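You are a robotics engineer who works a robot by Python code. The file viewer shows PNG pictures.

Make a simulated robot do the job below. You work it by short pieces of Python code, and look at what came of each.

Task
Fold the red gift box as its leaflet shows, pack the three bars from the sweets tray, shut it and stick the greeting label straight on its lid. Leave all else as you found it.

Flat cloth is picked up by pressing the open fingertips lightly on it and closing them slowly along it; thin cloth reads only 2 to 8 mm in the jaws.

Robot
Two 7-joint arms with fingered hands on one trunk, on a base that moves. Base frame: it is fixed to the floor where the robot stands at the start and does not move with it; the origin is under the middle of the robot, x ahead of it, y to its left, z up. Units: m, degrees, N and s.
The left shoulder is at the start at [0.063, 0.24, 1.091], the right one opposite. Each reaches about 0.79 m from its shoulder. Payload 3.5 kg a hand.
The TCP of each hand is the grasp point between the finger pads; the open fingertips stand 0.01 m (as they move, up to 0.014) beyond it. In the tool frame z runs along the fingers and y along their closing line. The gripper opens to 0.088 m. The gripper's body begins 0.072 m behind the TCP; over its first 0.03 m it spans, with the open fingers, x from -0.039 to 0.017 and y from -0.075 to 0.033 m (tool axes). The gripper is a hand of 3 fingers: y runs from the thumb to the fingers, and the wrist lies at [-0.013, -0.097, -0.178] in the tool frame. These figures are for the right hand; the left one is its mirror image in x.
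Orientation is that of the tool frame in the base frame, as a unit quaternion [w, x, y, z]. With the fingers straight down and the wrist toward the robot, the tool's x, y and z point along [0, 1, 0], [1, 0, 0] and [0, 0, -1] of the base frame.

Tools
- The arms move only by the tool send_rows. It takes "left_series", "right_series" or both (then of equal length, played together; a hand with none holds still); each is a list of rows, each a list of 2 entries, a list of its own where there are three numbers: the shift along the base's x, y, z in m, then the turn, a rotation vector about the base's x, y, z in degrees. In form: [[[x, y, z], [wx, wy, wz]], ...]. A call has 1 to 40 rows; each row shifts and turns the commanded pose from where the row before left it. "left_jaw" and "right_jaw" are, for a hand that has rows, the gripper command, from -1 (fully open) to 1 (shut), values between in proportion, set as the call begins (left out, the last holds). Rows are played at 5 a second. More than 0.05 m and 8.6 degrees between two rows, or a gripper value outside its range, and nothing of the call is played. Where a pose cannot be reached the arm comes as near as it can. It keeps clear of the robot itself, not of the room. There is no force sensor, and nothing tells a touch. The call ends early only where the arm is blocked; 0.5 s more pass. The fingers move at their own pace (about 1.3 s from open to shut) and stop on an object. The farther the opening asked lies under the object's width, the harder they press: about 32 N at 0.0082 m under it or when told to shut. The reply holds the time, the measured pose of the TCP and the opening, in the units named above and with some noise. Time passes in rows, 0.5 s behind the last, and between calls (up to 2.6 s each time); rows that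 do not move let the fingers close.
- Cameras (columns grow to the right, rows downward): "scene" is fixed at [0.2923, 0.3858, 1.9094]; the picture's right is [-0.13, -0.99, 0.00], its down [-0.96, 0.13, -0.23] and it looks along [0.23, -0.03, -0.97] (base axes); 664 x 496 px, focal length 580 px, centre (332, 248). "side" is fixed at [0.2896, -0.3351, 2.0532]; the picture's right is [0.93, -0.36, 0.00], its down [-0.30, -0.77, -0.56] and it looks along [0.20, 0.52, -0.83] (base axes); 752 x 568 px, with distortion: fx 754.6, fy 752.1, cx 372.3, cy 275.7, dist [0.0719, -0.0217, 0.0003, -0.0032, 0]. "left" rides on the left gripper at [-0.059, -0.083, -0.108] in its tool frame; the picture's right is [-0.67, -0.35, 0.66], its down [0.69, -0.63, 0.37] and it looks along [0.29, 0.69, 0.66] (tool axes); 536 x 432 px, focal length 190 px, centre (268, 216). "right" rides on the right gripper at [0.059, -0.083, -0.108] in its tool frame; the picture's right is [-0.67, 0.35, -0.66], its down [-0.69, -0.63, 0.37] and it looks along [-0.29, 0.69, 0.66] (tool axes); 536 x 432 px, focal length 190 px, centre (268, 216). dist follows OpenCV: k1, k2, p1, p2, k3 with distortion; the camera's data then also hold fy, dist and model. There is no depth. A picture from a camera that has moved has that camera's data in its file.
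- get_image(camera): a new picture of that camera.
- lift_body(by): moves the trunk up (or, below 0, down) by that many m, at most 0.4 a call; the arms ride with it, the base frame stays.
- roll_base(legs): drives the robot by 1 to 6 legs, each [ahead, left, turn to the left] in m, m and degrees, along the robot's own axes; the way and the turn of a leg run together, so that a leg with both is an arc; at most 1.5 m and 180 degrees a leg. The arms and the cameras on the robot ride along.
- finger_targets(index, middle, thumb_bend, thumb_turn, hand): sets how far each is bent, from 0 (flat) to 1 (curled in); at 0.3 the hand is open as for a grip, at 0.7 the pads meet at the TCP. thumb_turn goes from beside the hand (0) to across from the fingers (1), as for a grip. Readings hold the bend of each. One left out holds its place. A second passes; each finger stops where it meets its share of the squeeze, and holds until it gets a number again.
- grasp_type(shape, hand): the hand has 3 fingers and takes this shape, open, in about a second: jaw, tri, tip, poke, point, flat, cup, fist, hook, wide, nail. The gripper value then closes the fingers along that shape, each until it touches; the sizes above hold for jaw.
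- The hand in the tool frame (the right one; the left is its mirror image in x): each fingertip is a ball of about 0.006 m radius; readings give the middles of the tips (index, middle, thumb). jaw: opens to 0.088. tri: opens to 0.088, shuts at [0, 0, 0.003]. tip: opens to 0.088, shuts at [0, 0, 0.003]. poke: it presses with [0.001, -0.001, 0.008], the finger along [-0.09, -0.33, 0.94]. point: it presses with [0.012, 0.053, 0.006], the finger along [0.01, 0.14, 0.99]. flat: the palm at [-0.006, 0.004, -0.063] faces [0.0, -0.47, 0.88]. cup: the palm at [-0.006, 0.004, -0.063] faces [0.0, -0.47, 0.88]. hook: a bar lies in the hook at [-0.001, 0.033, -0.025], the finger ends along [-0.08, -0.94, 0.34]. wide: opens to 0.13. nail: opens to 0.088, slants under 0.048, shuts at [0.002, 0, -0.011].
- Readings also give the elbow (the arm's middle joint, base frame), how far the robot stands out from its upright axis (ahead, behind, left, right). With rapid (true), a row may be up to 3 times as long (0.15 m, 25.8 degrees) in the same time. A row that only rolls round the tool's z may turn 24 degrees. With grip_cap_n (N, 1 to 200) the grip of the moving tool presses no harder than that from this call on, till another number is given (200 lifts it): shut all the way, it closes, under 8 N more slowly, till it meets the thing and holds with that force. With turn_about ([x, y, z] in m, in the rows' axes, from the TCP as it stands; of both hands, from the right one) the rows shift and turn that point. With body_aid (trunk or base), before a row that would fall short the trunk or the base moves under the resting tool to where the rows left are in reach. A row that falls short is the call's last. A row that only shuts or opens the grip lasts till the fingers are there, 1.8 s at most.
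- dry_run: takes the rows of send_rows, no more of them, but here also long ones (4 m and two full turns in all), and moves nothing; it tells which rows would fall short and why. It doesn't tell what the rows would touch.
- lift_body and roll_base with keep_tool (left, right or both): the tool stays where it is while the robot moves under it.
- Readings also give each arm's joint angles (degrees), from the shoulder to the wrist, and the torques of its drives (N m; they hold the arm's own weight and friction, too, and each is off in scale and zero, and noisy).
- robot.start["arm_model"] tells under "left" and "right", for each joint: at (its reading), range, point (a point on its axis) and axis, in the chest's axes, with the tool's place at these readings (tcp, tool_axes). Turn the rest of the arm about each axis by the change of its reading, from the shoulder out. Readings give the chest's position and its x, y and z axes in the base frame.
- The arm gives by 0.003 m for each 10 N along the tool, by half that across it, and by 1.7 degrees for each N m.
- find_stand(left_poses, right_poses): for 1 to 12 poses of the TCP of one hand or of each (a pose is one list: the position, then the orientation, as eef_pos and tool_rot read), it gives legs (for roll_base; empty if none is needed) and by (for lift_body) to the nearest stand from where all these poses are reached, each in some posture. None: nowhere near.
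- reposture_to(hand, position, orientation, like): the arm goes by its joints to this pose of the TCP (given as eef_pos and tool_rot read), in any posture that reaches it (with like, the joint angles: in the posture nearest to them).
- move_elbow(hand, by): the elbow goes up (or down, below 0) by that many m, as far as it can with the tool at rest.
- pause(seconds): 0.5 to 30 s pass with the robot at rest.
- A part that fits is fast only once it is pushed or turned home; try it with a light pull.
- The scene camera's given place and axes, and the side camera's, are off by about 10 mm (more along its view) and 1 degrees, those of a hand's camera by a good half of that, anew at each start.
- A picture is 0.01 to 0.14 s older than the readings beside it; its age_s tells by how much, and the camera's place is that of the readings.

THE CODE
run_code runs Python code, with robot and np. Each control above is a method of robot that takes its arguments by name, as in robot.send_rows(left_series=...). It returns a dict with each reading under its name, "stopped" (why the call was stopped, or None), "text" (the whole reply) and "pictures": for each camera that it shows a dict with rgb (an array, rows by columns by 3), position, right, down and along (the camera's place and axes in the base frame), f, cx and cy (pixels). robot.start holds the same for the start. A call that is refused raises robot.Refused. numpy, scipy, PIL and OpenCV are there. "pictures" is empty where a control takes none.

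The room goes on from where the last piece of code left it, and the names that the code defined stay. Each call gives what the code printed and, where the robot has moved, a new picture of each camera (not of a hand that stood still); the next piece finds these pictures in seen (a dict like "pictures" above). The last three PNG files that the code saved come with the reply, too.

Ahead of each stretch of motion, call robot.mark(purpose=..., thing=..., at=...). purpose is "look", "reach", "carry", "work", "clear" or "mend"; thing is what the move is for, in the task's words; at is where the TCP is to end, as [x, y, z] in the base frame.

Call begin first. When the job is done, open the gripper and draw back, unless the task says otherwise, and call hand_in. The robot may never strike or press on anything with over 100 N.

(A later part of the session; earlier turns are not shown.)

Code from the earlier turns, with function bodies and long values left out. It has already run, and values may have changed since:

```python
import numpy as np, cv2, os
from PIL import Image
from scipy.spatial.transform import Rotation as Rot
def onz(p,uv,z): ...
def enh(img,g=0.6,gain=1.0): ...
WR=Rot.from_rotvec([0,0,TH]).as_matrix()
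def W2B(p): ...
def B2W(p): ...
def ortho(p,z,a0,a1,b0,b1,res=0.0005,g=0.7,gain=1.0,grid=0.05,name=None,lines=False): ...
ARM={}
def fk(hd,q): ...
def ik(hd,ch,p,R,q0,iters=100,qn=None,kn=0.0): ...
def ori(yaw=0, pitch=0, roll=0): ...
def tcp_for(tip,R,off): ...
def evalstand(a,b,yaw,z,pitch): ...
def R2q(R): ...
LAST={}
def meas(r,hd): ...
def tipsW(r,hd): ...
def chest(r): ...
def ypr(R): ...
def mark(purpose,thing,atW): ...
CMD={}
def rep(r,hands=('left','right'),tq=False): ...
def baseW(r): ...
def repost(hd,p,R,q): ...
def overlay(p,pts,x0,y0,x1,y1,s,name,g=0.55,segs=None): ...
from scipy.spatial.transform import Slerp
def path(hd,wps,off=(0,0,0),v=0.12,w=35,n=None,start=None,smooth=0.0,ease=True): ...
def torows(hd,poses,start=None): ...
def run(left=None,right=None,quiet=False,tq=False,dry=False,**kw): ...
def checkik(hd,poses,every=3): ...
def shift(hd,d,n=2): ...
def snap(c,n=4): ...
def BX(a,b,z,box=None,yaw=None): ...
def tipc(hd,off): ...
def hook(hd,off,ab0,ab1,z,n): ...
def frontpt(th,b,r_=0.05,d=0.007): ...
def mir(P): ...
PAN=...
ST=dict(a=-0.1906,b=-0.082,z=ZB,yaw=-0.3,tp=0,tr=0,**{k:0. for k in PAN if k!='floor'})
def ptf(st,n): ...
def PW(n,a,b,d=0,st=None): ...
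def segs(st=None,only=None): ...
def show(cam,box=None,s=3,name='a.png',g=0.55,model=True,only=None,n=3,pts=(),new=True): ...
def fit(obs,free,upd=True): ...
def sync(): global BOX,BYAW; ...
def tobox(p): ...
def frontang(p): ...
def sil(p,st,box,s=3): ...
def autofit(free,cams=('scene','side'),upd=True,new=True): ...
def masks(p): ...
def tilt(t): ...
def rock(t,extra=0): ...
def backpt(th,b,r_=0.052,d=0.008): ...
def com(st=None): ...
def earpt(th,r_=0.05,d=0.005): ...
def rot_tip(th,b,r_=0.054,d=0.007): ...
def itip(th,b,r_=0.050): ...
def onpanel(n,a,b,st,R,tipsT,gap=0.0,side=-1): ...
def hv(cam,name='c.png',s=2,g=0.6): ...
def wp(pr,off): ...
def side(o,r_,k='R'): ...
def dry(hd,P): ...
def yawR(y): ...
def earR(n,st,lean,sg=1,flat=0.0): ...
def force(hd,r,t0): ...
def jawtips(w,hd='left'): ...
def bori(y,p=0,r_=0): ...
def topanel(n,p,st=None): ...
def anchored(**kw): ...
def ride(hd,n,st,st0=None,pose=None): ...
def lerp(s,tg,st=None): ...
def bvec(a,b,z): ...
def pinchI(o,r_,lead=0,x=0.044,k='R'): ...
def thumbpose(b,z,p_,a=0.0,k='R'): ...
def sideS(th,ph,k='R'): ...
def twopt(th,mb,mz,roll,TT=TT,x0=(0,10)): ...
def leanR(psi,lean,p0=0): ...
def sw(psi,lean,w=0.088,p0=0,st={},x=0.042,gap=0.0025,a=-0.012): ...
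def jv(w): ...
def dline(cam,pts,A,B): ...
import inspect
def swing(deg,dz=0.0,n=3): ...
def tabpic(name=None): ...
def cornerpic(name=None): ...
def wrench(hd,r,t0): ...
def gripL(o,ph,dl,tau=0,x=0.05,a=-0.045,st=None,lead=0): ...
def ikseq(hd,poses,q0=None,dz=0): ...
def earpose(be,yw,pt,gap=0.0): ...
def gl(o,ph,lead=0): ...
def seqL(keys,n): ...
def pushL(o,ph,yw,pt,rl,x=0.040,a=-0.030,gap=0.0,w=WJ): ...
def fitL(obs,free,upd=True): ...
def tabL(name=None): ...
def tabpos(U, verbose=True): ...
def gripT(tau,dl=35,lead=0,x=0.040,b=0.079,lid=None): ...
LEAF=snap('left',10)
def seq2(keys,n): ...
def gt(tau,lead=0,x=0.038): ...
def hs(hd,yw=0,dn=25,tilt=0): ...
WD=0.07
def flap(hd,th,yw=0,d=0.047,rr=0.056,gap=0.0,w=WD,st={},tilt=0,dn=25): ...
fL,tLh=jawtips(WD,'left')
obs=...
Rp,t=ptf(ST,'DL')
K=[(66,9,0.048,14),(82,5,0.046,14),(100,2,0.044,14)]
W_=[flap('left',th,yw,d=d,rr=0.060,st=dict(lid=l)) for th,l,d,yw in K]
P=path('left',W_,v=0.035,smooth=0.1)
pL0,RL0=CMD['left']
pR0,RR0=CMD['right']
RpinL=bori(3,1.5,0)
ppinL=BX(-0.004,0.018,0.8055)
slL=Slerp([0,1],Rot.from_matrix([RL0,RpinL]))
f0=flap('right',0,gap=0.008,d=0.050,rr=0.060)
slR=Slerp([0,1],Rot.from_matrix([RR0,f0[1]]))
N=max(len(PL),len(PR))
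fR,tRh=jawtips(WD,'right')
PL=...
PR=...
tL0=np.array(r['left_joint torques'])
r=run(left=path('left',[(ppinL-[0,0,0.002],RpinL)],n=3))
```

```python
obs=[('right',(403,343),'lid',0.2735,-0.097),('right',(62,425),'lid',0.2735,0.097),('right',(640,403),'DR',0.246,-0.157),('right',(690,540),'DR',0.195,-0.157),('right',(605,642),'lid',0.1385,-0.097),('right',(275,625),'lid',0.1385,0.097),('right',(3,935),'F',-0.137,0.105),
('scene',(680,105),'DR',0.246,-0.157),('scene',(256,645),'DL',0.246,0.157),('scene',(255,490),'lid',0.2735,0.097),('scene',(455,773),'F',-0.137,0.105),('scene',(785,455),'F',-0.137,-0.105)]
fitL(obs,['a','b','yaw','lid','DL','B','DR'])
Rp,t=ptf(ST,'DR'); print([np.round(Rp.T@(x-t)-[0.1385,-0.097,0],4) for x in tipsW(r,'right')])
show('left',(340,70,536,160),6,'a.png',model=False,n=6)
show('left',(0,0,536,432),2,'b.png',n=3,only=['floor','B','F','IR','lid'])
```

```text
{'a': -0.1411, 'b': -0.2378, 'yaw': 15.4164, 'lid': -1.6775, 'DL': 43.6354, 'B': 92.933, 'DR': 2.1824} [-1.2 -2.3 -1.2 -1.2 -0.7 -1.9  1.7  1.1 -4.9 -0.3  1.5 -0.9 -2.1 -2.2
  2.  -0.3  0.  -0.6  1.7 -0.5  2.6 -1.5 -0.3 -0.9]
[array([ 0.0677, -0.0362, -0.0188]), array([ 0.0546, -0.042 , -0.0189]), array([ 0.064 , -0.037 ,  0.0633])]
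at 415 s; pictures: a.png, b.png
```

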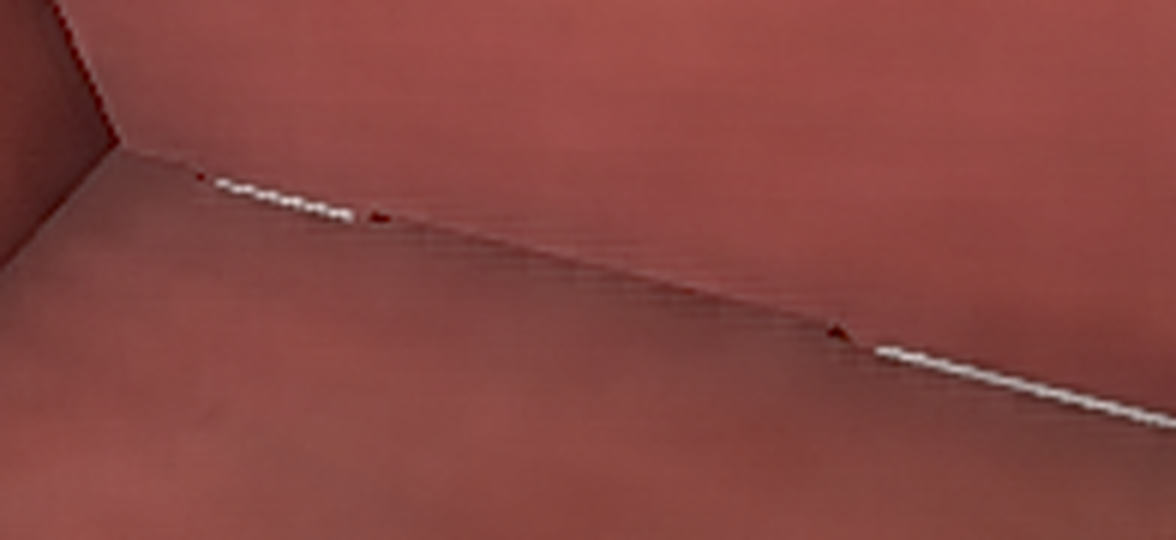

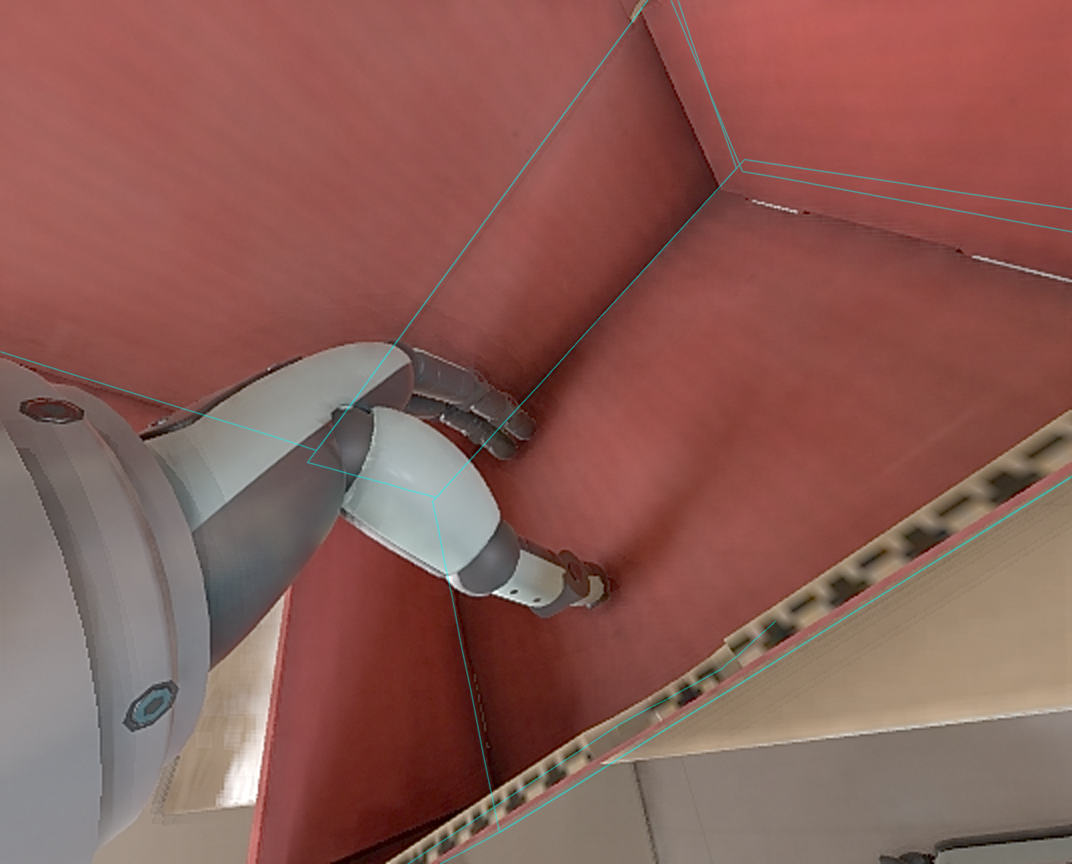

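```python
ST.update(B=87.5,lid=5.5,b=ST['b']+0.001,DR=1); sync()
K=[(0,5.5,0.051,0),(12,13,0.053,3),(30,14,0.054,8),(48,13,0.054,12)]
W_=[flap('right',th,yw,d=d,rr=0.061,st=dict(lid=l)) for th,l,d,yw in K]
for p,R in W_: print(np.round(tobox(p+R@fR[0]),3),np.round(tobox(p+R@fR[1]),3),np.round(tobox(p+R@tRh),3))
print([np.round(tobox(x),3) for x in tipsW(r,'right')])
P=path('right',W_,v=0.04,smooth=0.1)
mark('work','right dust flap: fold it',flap('right',100,14)[0])
r=run(right=P); ST.update(DR=45,lid=13)
show('right',(60,60,410,400),3,'a.png',only=['B','lid','DL','DR','T','F'],pts=list(tipsW(r,'right')))
show('scene',(250,160,470,370),4,'c.png',only=['B','lid','DL','DR','T','F'],pts=list(tipsW(r,'right')))
```

```text
[ 0.077 -0.145  0.939] [ 0.077 -0.151  0.926] [-0.005 -0.149  0.935]
[ 0.059 -0.148  0.937] [ 0.058 -0.153  0.924] [-0.024 -0.147  0.933]
[ 0.041 -0.145  0.933] [ 0.04 -0.15  0.92] [-0.041 -0.137  0.929]
[ 0.028 -0.137  0.931] [ 0.027 -0.142  0.918] [-0.053 -0.123  0.927]
[array([ 0.082, -0.135,  0.939]), array([ 0.082, -0.141,  0.926]), array([-0.   , -0.133,  0.934])]
R t418.2 p[-0.1181 -0.3709  0.9286] ypr[ 4.5  1.2 65.2] w0.0697 err[ 0.3 -2.7  0.9] 0.5deg
   q [ 17  32 -18  99  84 -42  44] elb [-0.46 -0.67  0.97] bend [0.38, 0.39, 0.39, 0.98] tips [[-0.078, -0.3639, 0.9325], [-0.0773, -0.3683, 0.9196], [-0.1596, -0.3709, 0.9265]]
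at 418 s; pictures: scene, right, side, a.png, c.png
```

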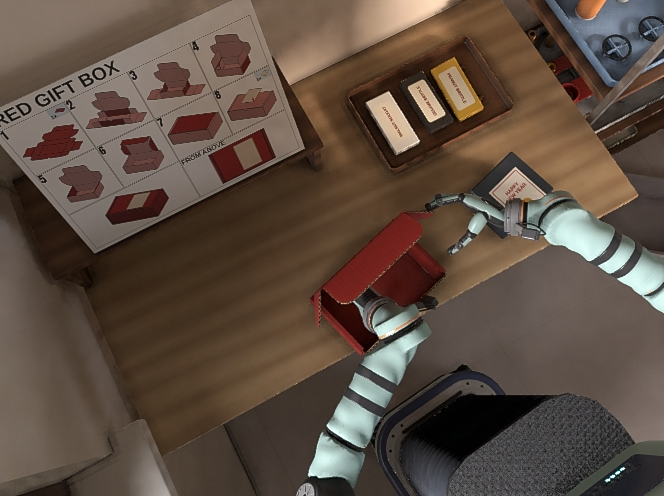

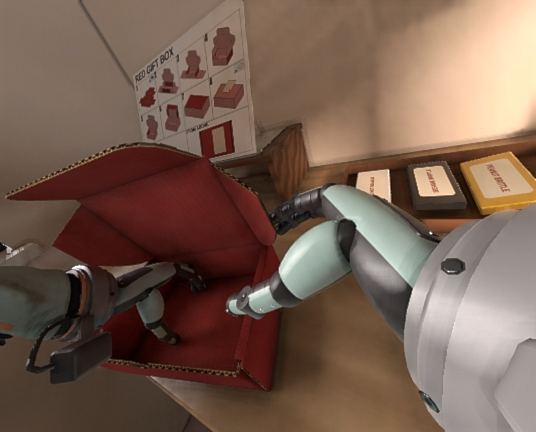

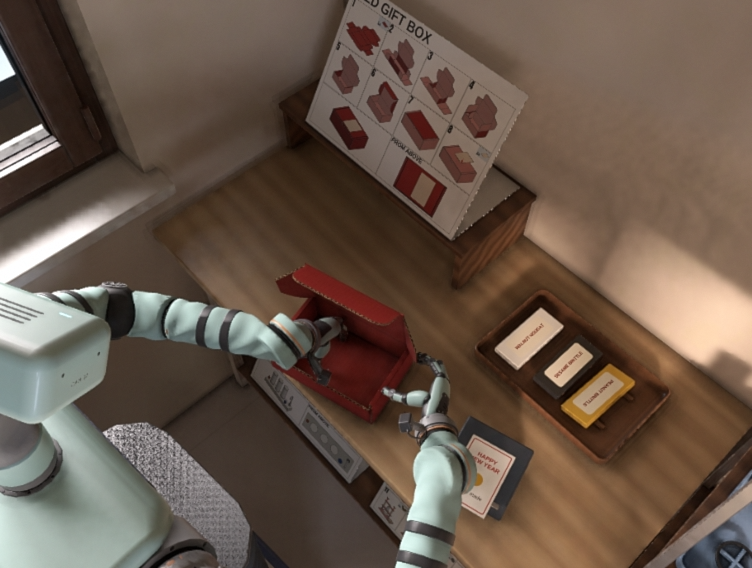

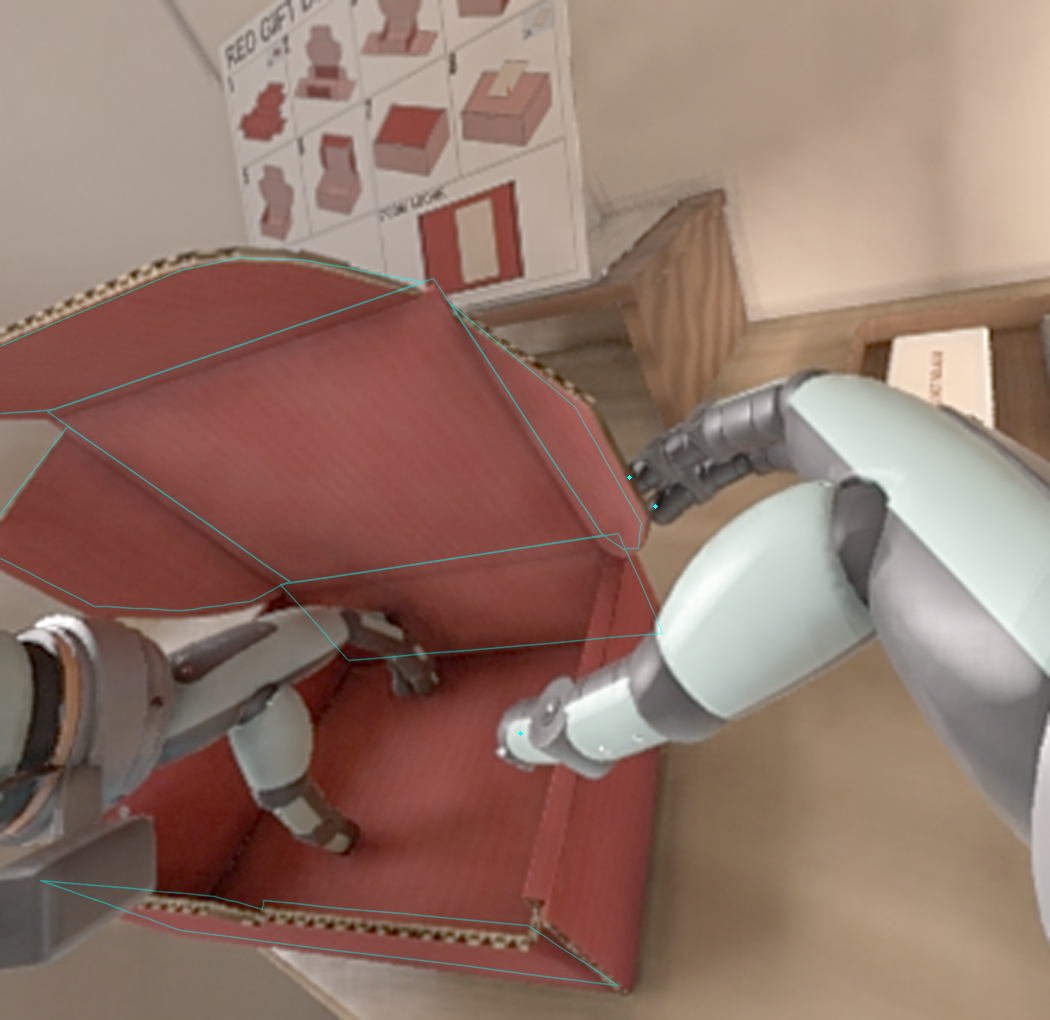

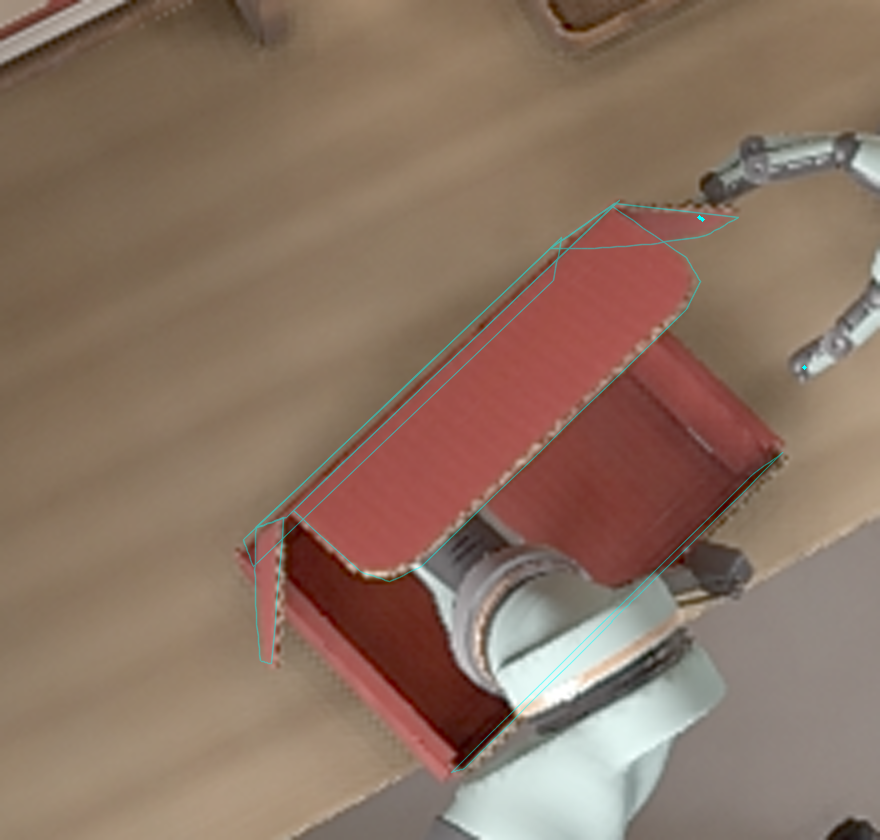

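```python
K=[(66,11,0.051,14),(85,8,0.048,14),(103,7,0.046,14)]
W_=[flap('right',th,yw,d=d,rr=0.061,st=dict(lid=l)) for th,l,d,yw in K]
P=path('right',W_,v=0.04,smooth=0.1)
r=run(right=P); ST.update(DR=100,lid=8)
show('right',(60,60,410,400),3,'a.png',only=['B','lid','DL','DR','T','F'],pts=list(tipsW(r,'right')))
show('scene',(250,160,470,370),4,'c.png',only=['B','lid','DL','DR','T','F'],pts=list(tipsW(r,'right')))
print(r['text'][-700:])
```

```text
R t420.1 p[-0.1374 -0.3297  0.9316] ypr[ 1.4  0.1 65.1] w0.0684 err[-1.  -2.   0.5] 0.1deg
   q [ 15  26 -20 105  68 -44  57] elb [-0.47 -0.64  0.95] bend [0.39, 0.38, 0.39, 0.98] tips [[-0.0972, -0.3239, 0.9345], [-0.0961, -0.3293, 0.9223], [-0.1789, -0.3281, 0.9298]]
ool_rot: [-0.447, 0.468, 0.701, 0.299]
right_width: 0.0684
right_shape: jaw
right_bend: [0.39, 0.38, 0.39, 0.98]
right_fingertips: [[0.0047, 0.0403, 0.0032], [-0.0087, 0.0413, 0.0034], [-0.0005, -0.0415, 0.003]]
right_joint angles: [14.7, 26.2, -19.9, 104.8, 67.8, -43.8, 57.4]
right_joint torques: [5.67, 2.37, 1.55, 3.17, 0.13, 0.49, 0.01]
right_elbow: [0.308, -0.216, 0.9526]
right joints allow a turn about the tool's z of: [90.0, -10.0]
trunk travel left (down, up): [-0.294, 0.16]
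robot x, y, heading: [0.0438, 0.0458, 26.3]
stands out: [0.547, 0.264, 0.365, 0.432]
chest position: [0.0339, 0.0462, 1.2196]
chest axes: [[0.8948, 0.441, -0.0698], [-0.4421, 0.897, 0.001], [0.0631, 0.03, 0.9976]]
at 420 s; pictures: scene, right, side, a.png, c.png
```

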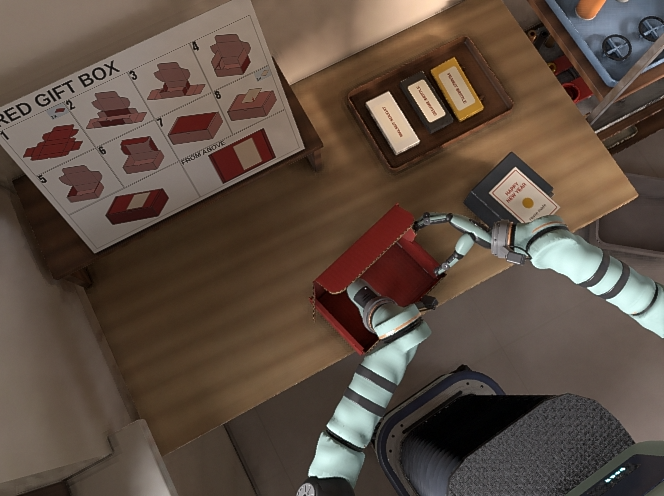

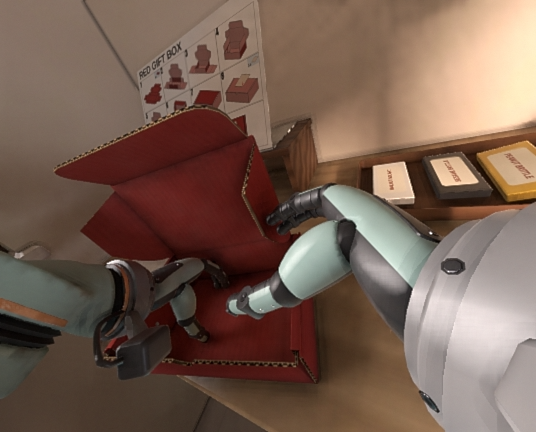

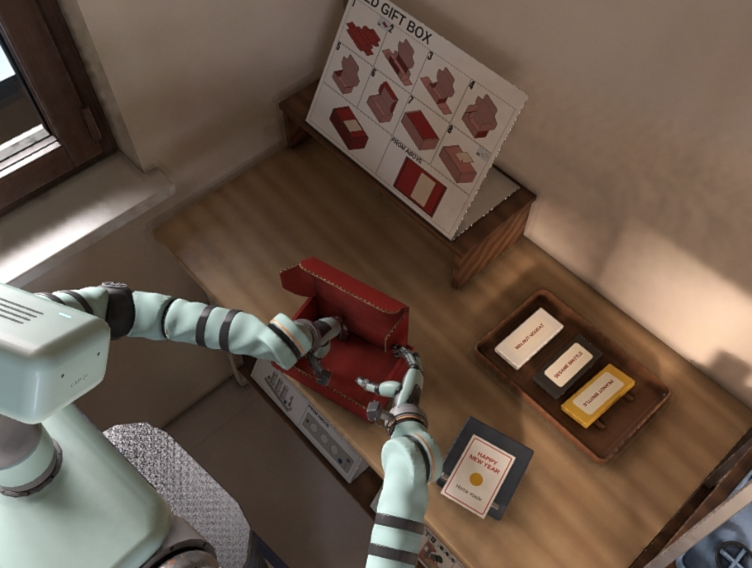

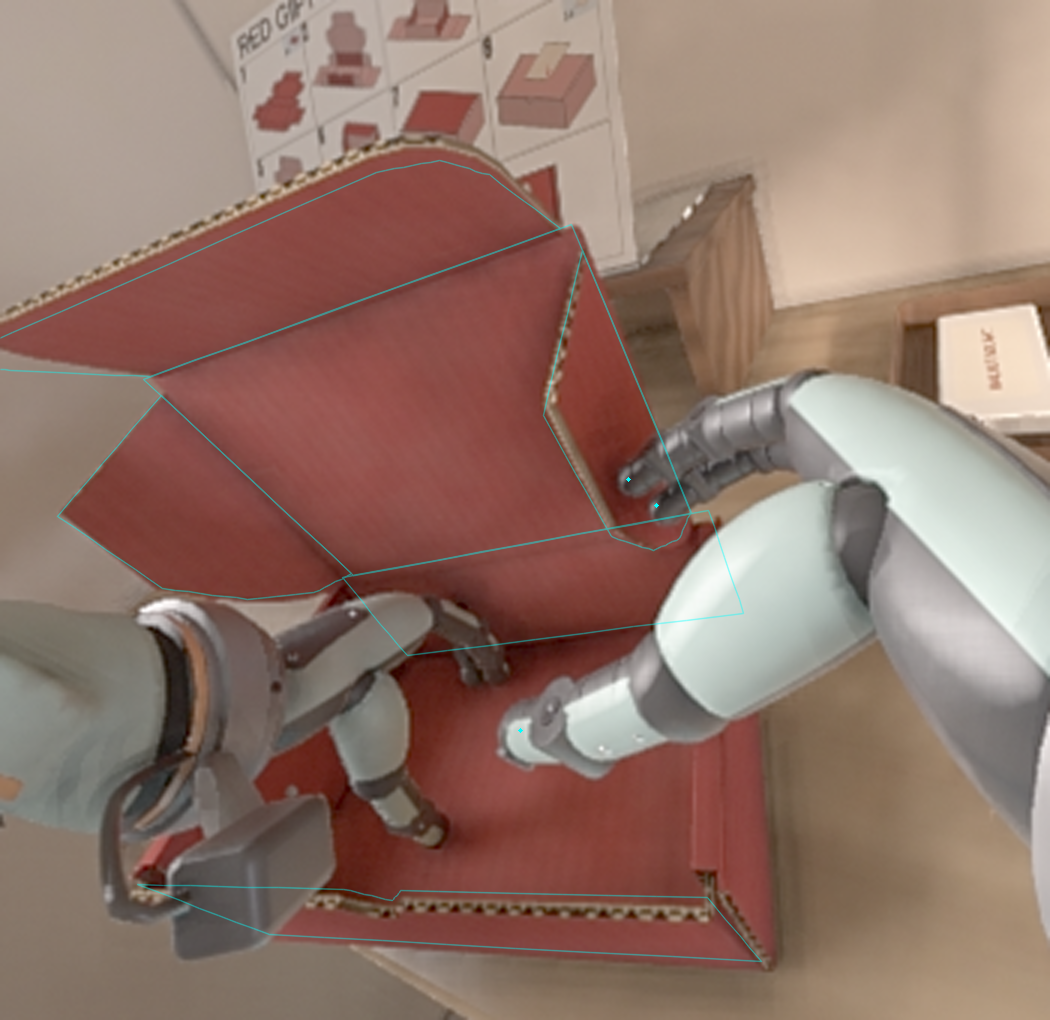

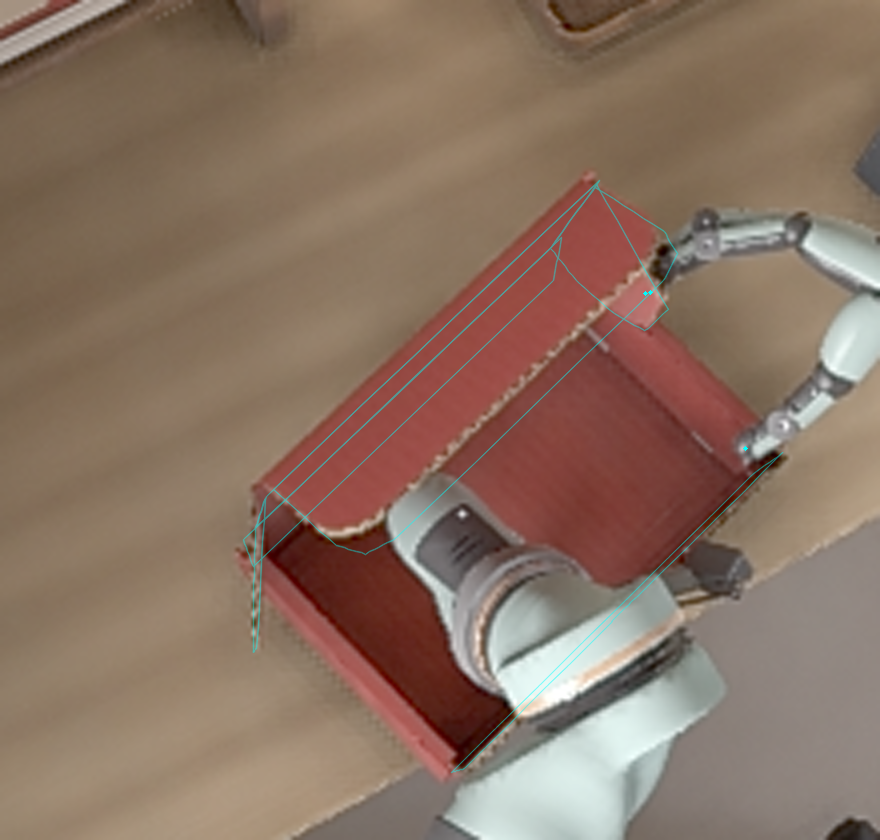

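```python
print({k:v for k,v in robot.start.items() if k in ('stands out','chest position','chest axes','trunk travel left (down, up)')})
def pose7(p,R):
    q=Rot.from_matrix(WR@R).as_quat(); return [*map(float,W2B(p)),float(q[3]),float(q[0]),float(q[1]),float(q[2])]
BARS={'white':(0.150,-0.441,0.0),'dark':(0.156,-0.527,-0.5),'yellow':(0.151,-0.599,-2.7)}
for rl in (0,-12,-22):
    PS=[pose7(np.array([a,b,z]),ori(90+y,0,rl)) for a,b,y in BARS.values() for z in (0.817,0.90)]
    o=robot.find_stand(right_poses=PS); print(rl,{k:v for k,v in o.items() if k in('legs','by')},o['text'][:300])
ps=snap('scene',6); pd=snap('side',6)
Image.fromarray(ortho(ps,0.25,-0.75,-0.1,-0.75,0.15,res=0.001,g=0.5,lines=True,grid=0.1)).save('a.png')
show('side',(130,330,480,568),3,'b.png',model=False)
```

```text
{'trunk travel left (down, up)': [-0.175, 0.28], 'stands out': [0.469, 0.23, 0.61, 0.365], 'chest position': [0.0342, 0.0024, 1.0957], 'chest axes': [[0.9783, -0.0003, -0.2074], [0.0, 1.0, -0.0013], [0.2074, 0.0013, 0.9783]]}
0 {'legs': [[0.15, -0.075, 0.0], [0.0, 0.0, 15.0]], 'by': -0.2} legs: [[0.15, -0.075, 0.0], [0.0, 0.0, 15.0]]
by: -0.2
-12 {'legs': [[0.15, -0.075, 0.0]], 'by': -0.2} legs: [[0.15, -0.075, 0.0]]
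by: -0.2
-22 {'legs': [[0.15, 0.0, 0.0]], 'by': -0.2} legs: [[0.15, 0.0, 0.0]]
by: -0.2
at 420 s; pictures: scene, side, a.png, b.png
```

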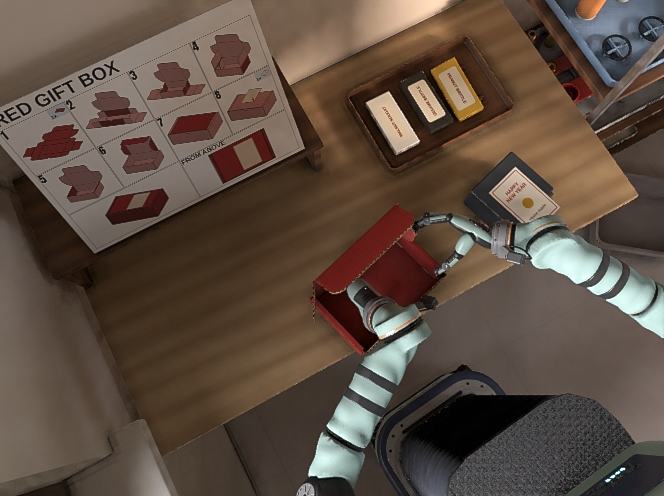

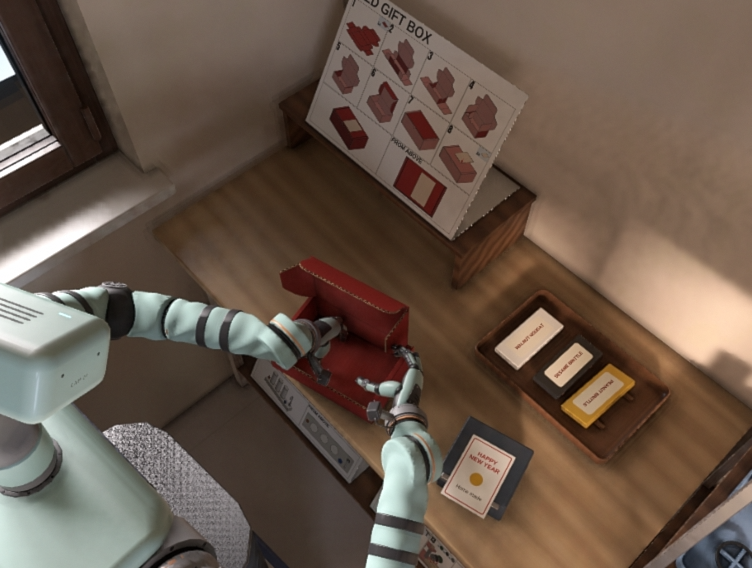

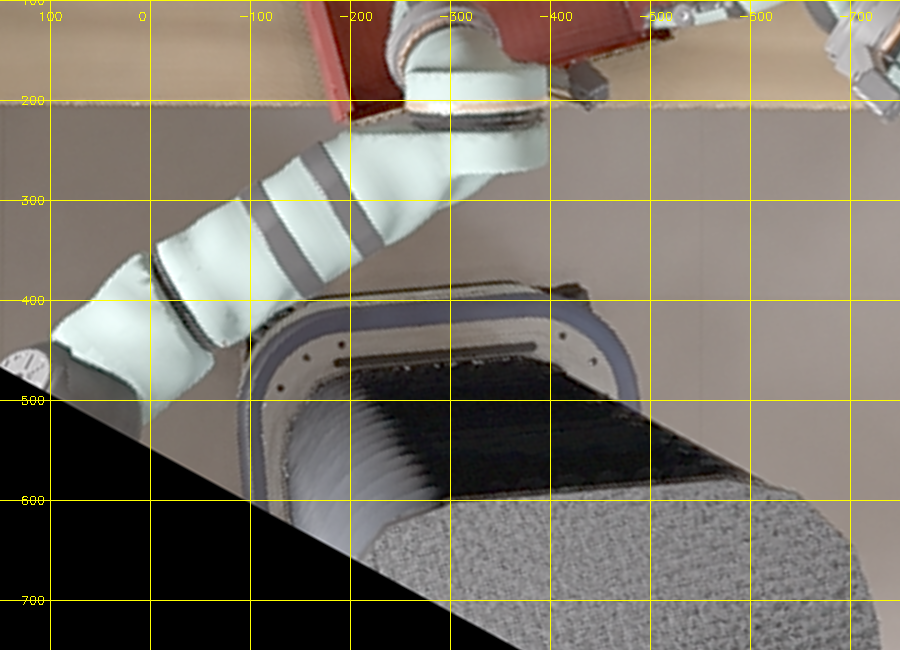

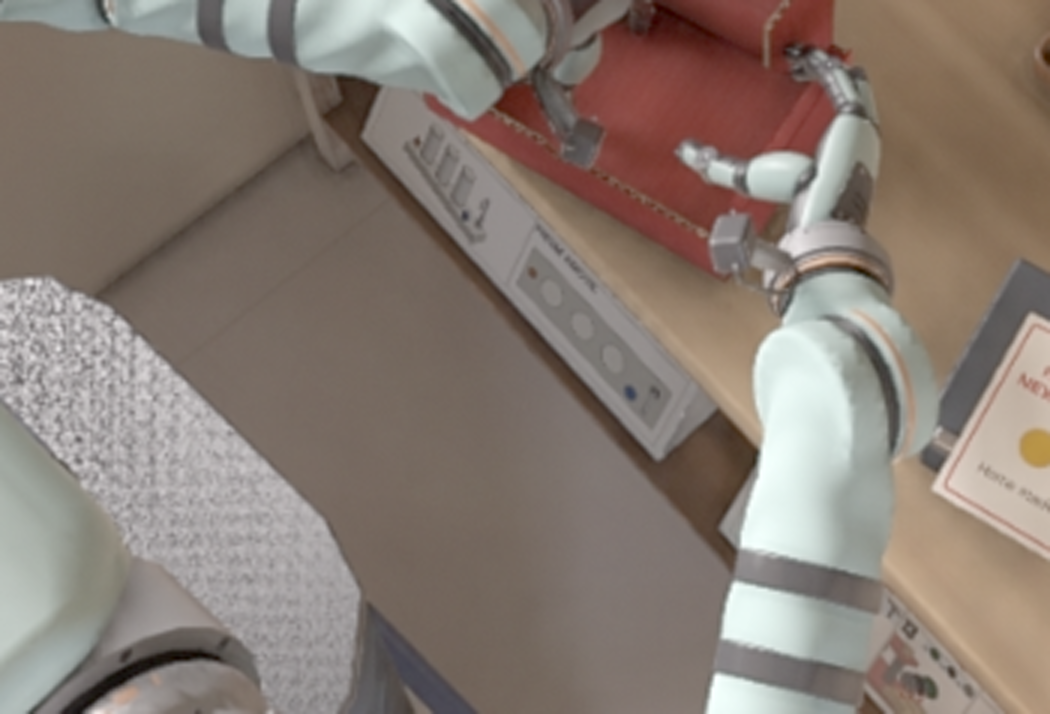

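```python
def handpts(hd,w):
    s=-1 if hd=='left' else 1; h=w/2+0.006; L=[]
    for xt,xk in ((0.005,0.008),(-0.009,-0.012)):
        L+=[((xt,h,0.003),0.0065),((xt,h+0.009-0.1*h,-0.011),0.0075),((xk,0.55*h+0.024,-0.028),0.008),((xk,0.3*h+0.026,-0.043),0.008),((xk,0.030,-0.058),0.01)]
    L+=[((0,-h,0.002),0.0065),((0,-0.85*h-0.006,-0.013),0.0075),((0,-0.65*h-0.011,-0.03),0.009),((0.002,-0.3*h-0.02,-0.055),0.014),((-0.002,0.005,-0.08),0.02),((-0.002,-0.025,-0.098),0.024),((-0.008,-0.05,-0.12),0.036),((-0.013,-0.097,-0.178),0.05),((0.059,-0.083,-0.108),0.022)]
    return np.array([[s*p[0],p[1],p[2]] for p,_ in L]),np.array([r_ for _,r_ in L])
from matplotlib.path import Path as MPath
def pandist(X,n,st):
    Rp,t=ptf(st,n); Y=(X-t)@Rp; poly=np.array(PAN[n][3]); A=poly; B=np.roll(poly,-1,0); q=Y[:,None,:2]-A; e=B-A
    u=np.clip((q*e).sum(-1)/(e*e).sum(-1),0,1); d2=np.linalg.norm(q-u[...,None]*e,axis=-1).min(1)
    d2[MPath(poly).contains_points(Y[:,:2])]=0
    return np.hypot(d2,Y[:,2]+0.00125)-0.00125
def clear(hd,poses,w,st=None,extra=None,names=('F','B','OL','OR','IL','IR','SL','SR','lid','DL','DR','T')):
    H,rad=handpts(hd,w); st=st or ST; best={}
    if extra is not None: H=np.vstack([H,extra]); rad=np.r_[rad,np.zeros(len(extra))]
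    for i,(p,R) in enumerate(poses):
        X=p+H@R.T
        for n in names:
            d=pandist(X,n,st)-rad; j=d.argmin()
            if n not in best or d[j]<best[n][0]: best[n]=(d[j],i,j)
    print(hd,{n:'%.0f@%d/%d'%(v[0]*1000,v[1],v[2]) for n,v in best.items() if v[0]<0.04})
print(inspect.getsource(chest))
def chestAt(a,b,yaw,lift):
    tilt=12-8*lift/0.12; off=0.034-0.043*lift/0.12; R=yawR(yaw)@Rot.from_euler('y',tilt,degrees=True).as_matrix()
    return np.array([a,b,1.096+lift*1.03])+yawR(yaw)@[off,0,0],R
print(chest(LAST['r']), chestAt(-0.62,-0.303,5.2,0.12), B2W([0.0438,0.0458,0]))
```

```text
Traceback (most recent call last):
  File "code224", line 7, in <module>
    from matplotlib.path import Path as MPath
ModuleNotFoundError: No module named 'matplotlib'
at 420 s; pictures: none, as the robot has not moved
```

```python
def pandist(X,n,st):
    Rp,t=ptf(st,n); Y=(X-t)@Rp; poly=np.array(PAN[n][3]); A=poly; B=np.roll(poly,-1,0); q=Y[:,None,:2]-A; e=B-A
    u=np.clip((q*e).sum(-1)/(e*e).sum(-1),0,1); d2=np.linalg.norm(q-u[...,None]*e,axis=-1).min(1)
    pp=(poly*1000).astype(np.float32)
    for i,y in enumerate(Y):
        if cv2.pointPolygonTest(pp,(float(y[0]*1000),float(y[1]*1000)),False)>=0: d2[i]=0
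    return np.hypot(d2,Y[:,2]+0.00125)-0.00125
def clear(hd,poses,w,st=None,extra=None,names=('F','B','OL','OR','IL','IR','SL','SR','lid','DL','DR','T')):
    H,rad=handpts(hd,w); st=st or ST; best={}
    if extra is not None: H=np.vstack([H,extra]); rad=np.r_[rad,np.zeros(len(extra))]
    for i,(p,R) in enumerate(poses):
        X=p+H@R.T; s_=st[i] if isinstance(st,list) else st
        for n in names:
            d=pandist(X,n,s_)-rad; j=d.argmin()
            if n not in best or d[j]<best[n][0]: best[n]=(d[j],i,j)
    print(hd,{n:'%.0f@%d/%d'%(v[0]*1000,v[1],v[2]) for n,v in best.items() if v[0]<0.04})
def chestAt(a,b,yaw,lift):
    tilt=12-8*lift/0.12; off=0.034-0.043*lift/0.12; R=yawR(yaw)@Rot.from_euler('y',tilt,degrees=True).as_matrix()
    return np.array([a,b,1.096+lift*1.03])+yawR(yaw)@[off,0,0],R
print(chest(LAST['r']), chestAt(-0.62,-0.303,5.2,0.12), B2W([0.0438,0.0458,0]))
def ikc(hd,ch,poses,q0=None,every=3):
    q=np.array(q0 if q0 is not None else LAST['r'][hd+'_joint angles']); rg=ARM[hd]['rng']
    for i,(p,R) in enumerate(poses):
        q,e,pts=ik(hd,ch,p,R,q)
        if i%every==0 or i==len(poses)-1: print('  ',i,np.round(q).astype(int),'e%.4f'%e,'m',int(np.minimum(q-rg[:,0],rg[:,1]-q).min()),'elb',np.round(pts[3],2),'wr',np.round(pts[5],2))
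    return q
stP=dict(ST,a=-0.09,b=-0.22,yaw=15,DL=44,DR=46,lid=7,T=51)
def carry(bar,st,zpl,rl=-8,start=None):
    a,b,y=bar; Rg=ori(90+y,0,rl); pg=np.array([a,b,0.817]); bx=lambda *v: BX(*v,box=np.array([st['a'],st['b'],0]),yaw=st['yaw'])
    Ry=lambda yw: yawR(yw-90-y)@Rg
    return pg,Rg,[(pg+[-0.004,0,0.045],Rg),(np.array([0.06,min(b,-0.47),0.93]),Ry(78)),(np.array([-0.055,-0.44,0.93]),Ry(48)),(bx(-0.045,-0.10,0.925),Ry(st['yaw']+8)),(bx(-0.012,0.0,0.905),Ry(st['yaw'])),(bx(-0.002,0.0,zpl),Ry(st['yaw']))]
ch=chestAt(-0.465,-0.345,5.2,0.06)
for nm in ('white','yellow'):
    pg,Rg,W_=carry(BARS[nm],stP,0.812)
    P0=path('right',[(pg+[0,0,0.08],Rg),(pg,Rg)],start=(np.array([0.0,-0.46,0.93]),ori(60,0,10)))
    P=path('right',W_,start=(pg,Rg),v=0.18,w=40,smooth=0.2); print(nm,len(P))
    q=ikc('right',ch,P0,every=20); ikc('right',ch,P,q)
    barpts=np.array([[x,y,z] for x in np.linspace(-0.065,0.065,7) for y in (-0.028,0.028) for z in (-0.007,0.007)])@ori(90+BARS[nm][2],0,0).T@Rg
    clear('right',P,0.057,stP,barpts)
```

```text
(array([-0.63238346, -0.30049924,  1.2196    ]), array([[ 0.9937005 , -0.08802209,  0.06967723],
       [ 0.08779157,  0.99614935,  0.00516652],
       [-0.0698    ,  0.001     ,  0.9976    ]])) (array([-0.62896296, -0.30381569,  1.2196    ]), array([[ 0.99345847, -0.09063258,  0.06946938],
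       [ 0.0904118 ,  0.9958844 ,  0.00632221],
       [-0.06975647,  0.        ,  0.99756405]])) [-0.62329723 -0.30445026  0.        ]
white 22
   0 [ 47  57 -33 110 105 -80  17] e0.0000 m 34 elb [-0.18 -0.78  1.04] wr [ 0.   -0.56  1.1 ]
   12 [ 57  31 -33  58 104 -81 -47] e0.0000 m 54 elb [-0.13 -0.65  1.01] wr [ 0.14 -0.54  0.99]
   0 [ 58  33 -33  61 105 -83 -44] e0.0000 m 55 elb [-0.12 -0.66  1.01] wr [ 0.14 -0.54  1.01]
   3 [ 54  43 -33  82 105 -84 -26] e0.0000 m 59 elb [-0.14 -0.71  1.02] wr [ 0.09 -0.55  1.07]
   6 [ 48  54 -32 109  98 -81   2] e0.0000 m 35 elb [-0.18 -0.77  1.04] wr [ 0.01 -0.55  1.11]
   9 [ 46  57 -39 134  77 -90  51] e0.0001 m 10 elb [-0.19 -0.78  1.04] wr [-0.11 -0.51  1.11]
   12 [  59   38  -58  137   77 -129  108] e0.0000 m 6 elb [-0.13 -0.67  1.02] wr [-0.18 -0.41  1.1 ]
   15 [  70   18  -69  121   88 -147  140] e0.0000 m 17 elb [-0.1  -0.56  1.03] wr [-0.2  -0.29  1.09]
   18 [  68    8  -72  106   76 -139  135] e0.0000 m 24 elb [-0.12 -0.51  1.01] wr [-0.2  -0.24  1.05]
   21 [  65    8  -78   99   61 -123  127] e0.0000 m 30 elb [-0.13 -0.52  0.99] wr [-0.19 -0.23  0.99]
right {'F': '20@21/18', 'B': '22@21/2', 'OL': '34@21/18', 'OR': '36@16/20', 'IL': '30@21/18', 'IR': '32@16/20', 'SL': '30@21/18', 'SR': '31@16/20', 'lid': '27@19/7', 'DR': '9@12/7', 'T': '38@15/14'}
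yellow 24
   0 [ 45  58 -32 111 106 -80  17] e0.0000 m 33 elb [-0.19 -0.78  1.04] wr [-0.   -0.57  1.1 ]
   14 [ 51  43 -25  53 115 -90 -59] e0.0000 m 49 elb [-0.15 -0.72  1.02] wr [ 0.13 -0.7   0.99]
   0 [ 51  45 -25  57 116 -91 -55] e0.0000 m 48 elb [-0.15 -0.73  1.02] wr [ 0.13 -0.7   1.01]
   3 [ 45  55 -23  78 118 -90 -40] e0.0000 m 46 elb [-0.18 -0.77  1.03] wr [ 0.09 -0.69  1.07]
   6 [ 36  65 -20 103 113 -81 -19] e0.0000 m 40 elb [-0.23 -0.82  1.05] wr [ 0.01 -0.67  1.11]
   9 [ 37  65 -28 126  89 -78  21] e0.0001 m 18 elb [-0.23 -0.82  1.05] wr [-0.07 -0.58  1.11]
   12 [  48   52  -45  139   73 -103   71] e0.0001 m 5 elb [-0.17 -0.75  1.03] wr [-0.14 -0.48  1.11]
   15 [  64   29  -64  133   85 -143  129] e0.0001 m 11 elb [-0.11 -0.62  1.02] wr [-0.2  -0.36  1.1 ]
   18 [  71   13  -69  114   86 -147  141] e0.0000 m 17 elb [-0.11 -0.53  1.03] wr [-0.2  -0.26  1.08]
   21 [  66    8  -74  103   69 -133  131] e0.0000 m 30 elb [-0.13 -0.51  1.  ] wr [-0.19 -0.23  1.03]
   23 [  65    8  -78   99   61 -123  127] e0.0000 m 30 elb [-0.13 -0.52  0.99] wr [-0.19 -0.23  0.99]
right {'F': '20@23/18', 'B': '22@23/2', 'OL': '34@23/18', 'OR': '36@18/20', 'IL': '30@23/18', 'IR': '32@18/20', 'SL': '30@23/18', 'SR': '31@18/20', 'lid': '27@21/7', 'DR': '10@14/7', 'T': '38@17/14'}
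at 420 s; pictures: none, as the robot has not moved
```

```python
pd=snap('side',4); ps=snap('scene',4)
im=enh(pd['rgb'],0.5,1.0).astype(np.uint8)[380:568,560:752]; Image.fromarray(cv2.resize(im,None,fx=4,fy=4,interpolation=cv2.INTER_CUBIC)).save('a.png')
im=enh(ps['rgb'],0.55,1.0).astype(np.uint8)[0:300,480:664]; Image.fromarray(cv2.resize(im,None,fx=3.5,fy=3.5,interpolation=cv2.INTER_CUBIC)).save('b.png')
def rayxy(p,uv):
    return [np.round(B2W(onz(p,np.array(uv,float),z)),3).tolist() for z in (0.6,0.8,1.0,1.2)]
print(rayxy(pd,(752,487)),rayxy(pd,(660,566)))
print(rayxy(ps,(592,123)),rayxy(ps,(660,50)))
im=enh(LEAF['rgb'],0.6,1.0).astype(np.uint8); Image.fromarray(cv2.resize(im,None,fx=2,fy=2,interpolation=cv2.INTER_CUBIC)).save('c.png')
```

```text
[[0.332, -0.893, 0.6], [0.214, -0.874, 0.8], [0.095, -0.854, 1.0], [-0.023, -0.835, 1.2]] [[0.079, -0.86, 0.6], [-0.005, -0.845, 0.8], [-0.089, -0.83, 1.0], [-0.173, -0.815, 1.2]]
[[-0.011, -0.949, 0.6], [-0.05, -0.818, 0.8], [-0.089, -0.687, 1.0], [-0.128, -0.556, 1.2]] [[0.074, -1.22, 0.6], [0.023, -1.048, 0.8], [-0.029, -0.877, 1.0], [-0.081, -0.705, 1.2]]
at 420 s; pictures: a.png, b.png, c.png
```

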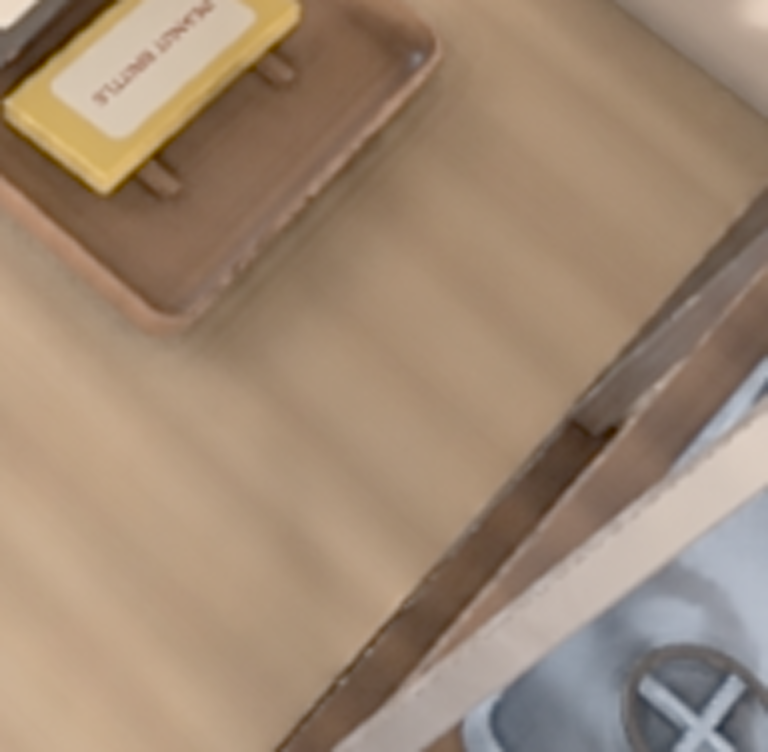

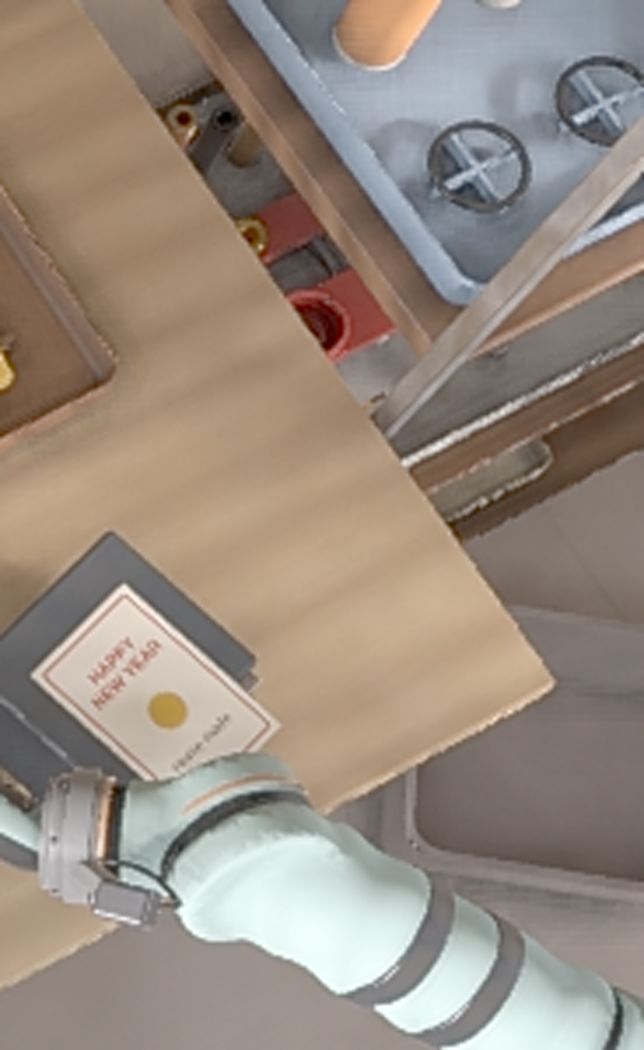

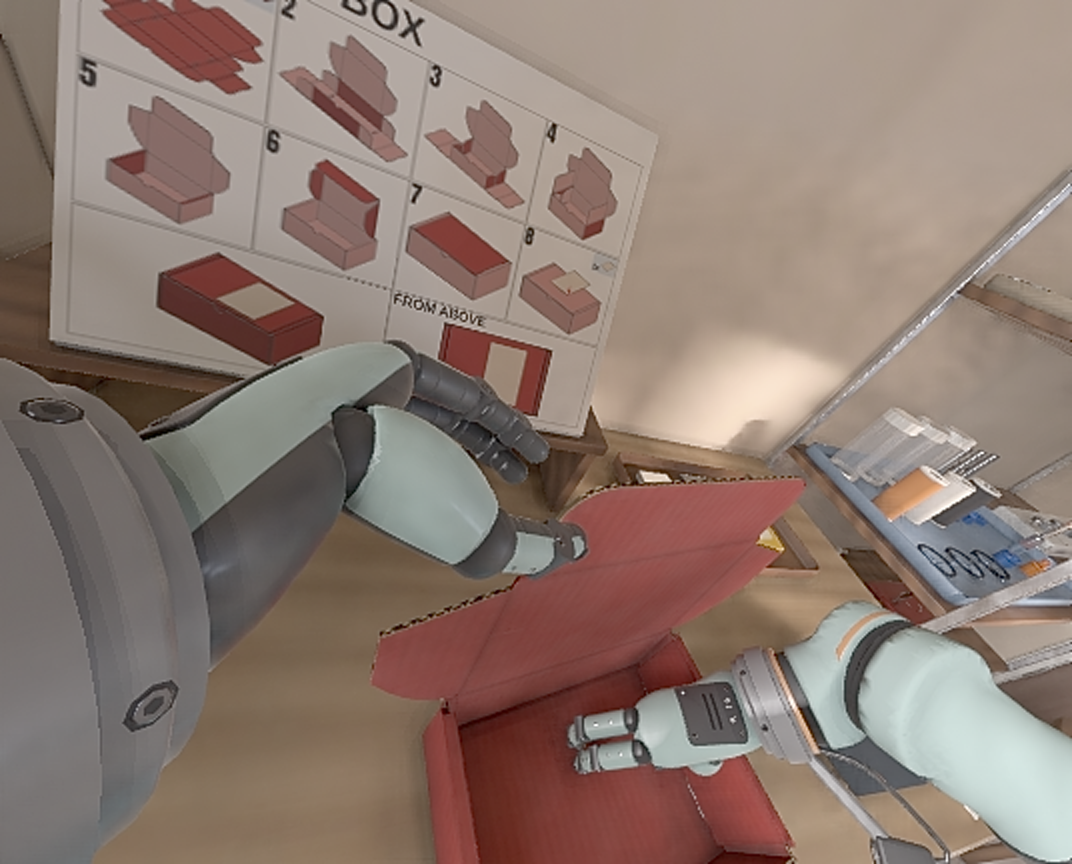

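```python
pR0,RR0=CMD['right']; pL0,RL0=CMD['left']
Rt=ori(84,0,-4); slR=Slerp([0,1],Rot.from_matrix([RR0,Rt]))
PR=path('right',[(pR0+bvec(0.012,-0.06,0.0),RR0),(np.array([-0.122,-0.44,0.96]),slR(0.35).as_matrix()),(np.array([-0.124,-0.445,0.985]),Rt)],v=0.09,w=38,smooth=0.15)
D=np.array([0.064,0.036,0])
PL=[CMD['left']]*4+path('left',[(pL0+D,RL0)],n=8)
mark('carry','gift box: slide it back from the table edge',PL[-1][0])
checkik('right',PR); print(len(PR))
r=run(left=PL,right=PR,right_jaw=jv(0.074))
ST.update(a=ST['a']+0.056,b=ST['b']+0.032,DR=46,lid=7,T=51); sync()
show('scene',(230,130,460,350),4,'c.png',only=['B','lid','DL','DR','T','F','OL','OR'])
show('side',(270,200,480,410),4,'b.png',only=['B','lid','DL','DR','T','F','OL','OR'])
```

```text
right ik err 0.0002 margin 41 [ 16.  27. -20. 103.  70. -43.  56.] end [ 44.  50. -28.  97. 112. -92. -14.] elbow [-0.35 -0.71  1.09]
22
L t425.0 p[-0.0817 -0.1662  0.8125] ypr[15.1  0.9 -0. ] w0.0630 err[-1.8 -1.1  9. ] 0.6deg
   q [ 48  22 -55  77  37 -85  96] elb [-0.38  0.02  1.02] bend [0.43, 0.43, 0.4, 0.98] tips [[-0.0459, -0.1614, 0.8101], [-0.0485, -0.1485, 0.8109], [-0.1214, -0.1769, 0.8094]]
R t425.0 p[-0.1255 -0.4495  0.9865] ypr[83.9 -0.2 -4.1] w0.0736 err[-1.5 -4.5  1.5] 0.3deg
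   q [ 43  50 -27  99 112 -92 -14] elb [-0.36 -0.71  1.09] bend [0.36, 0.37, 0.37, 0.98] tips [[-0.1255, -0.4059, 0.9823], [-0.1121, -0.4081, 0.9841], [-0.1299, -0.4932, 0.984]]
at 425 s; pictures: scene, right, left, side, c.png, b.png
```

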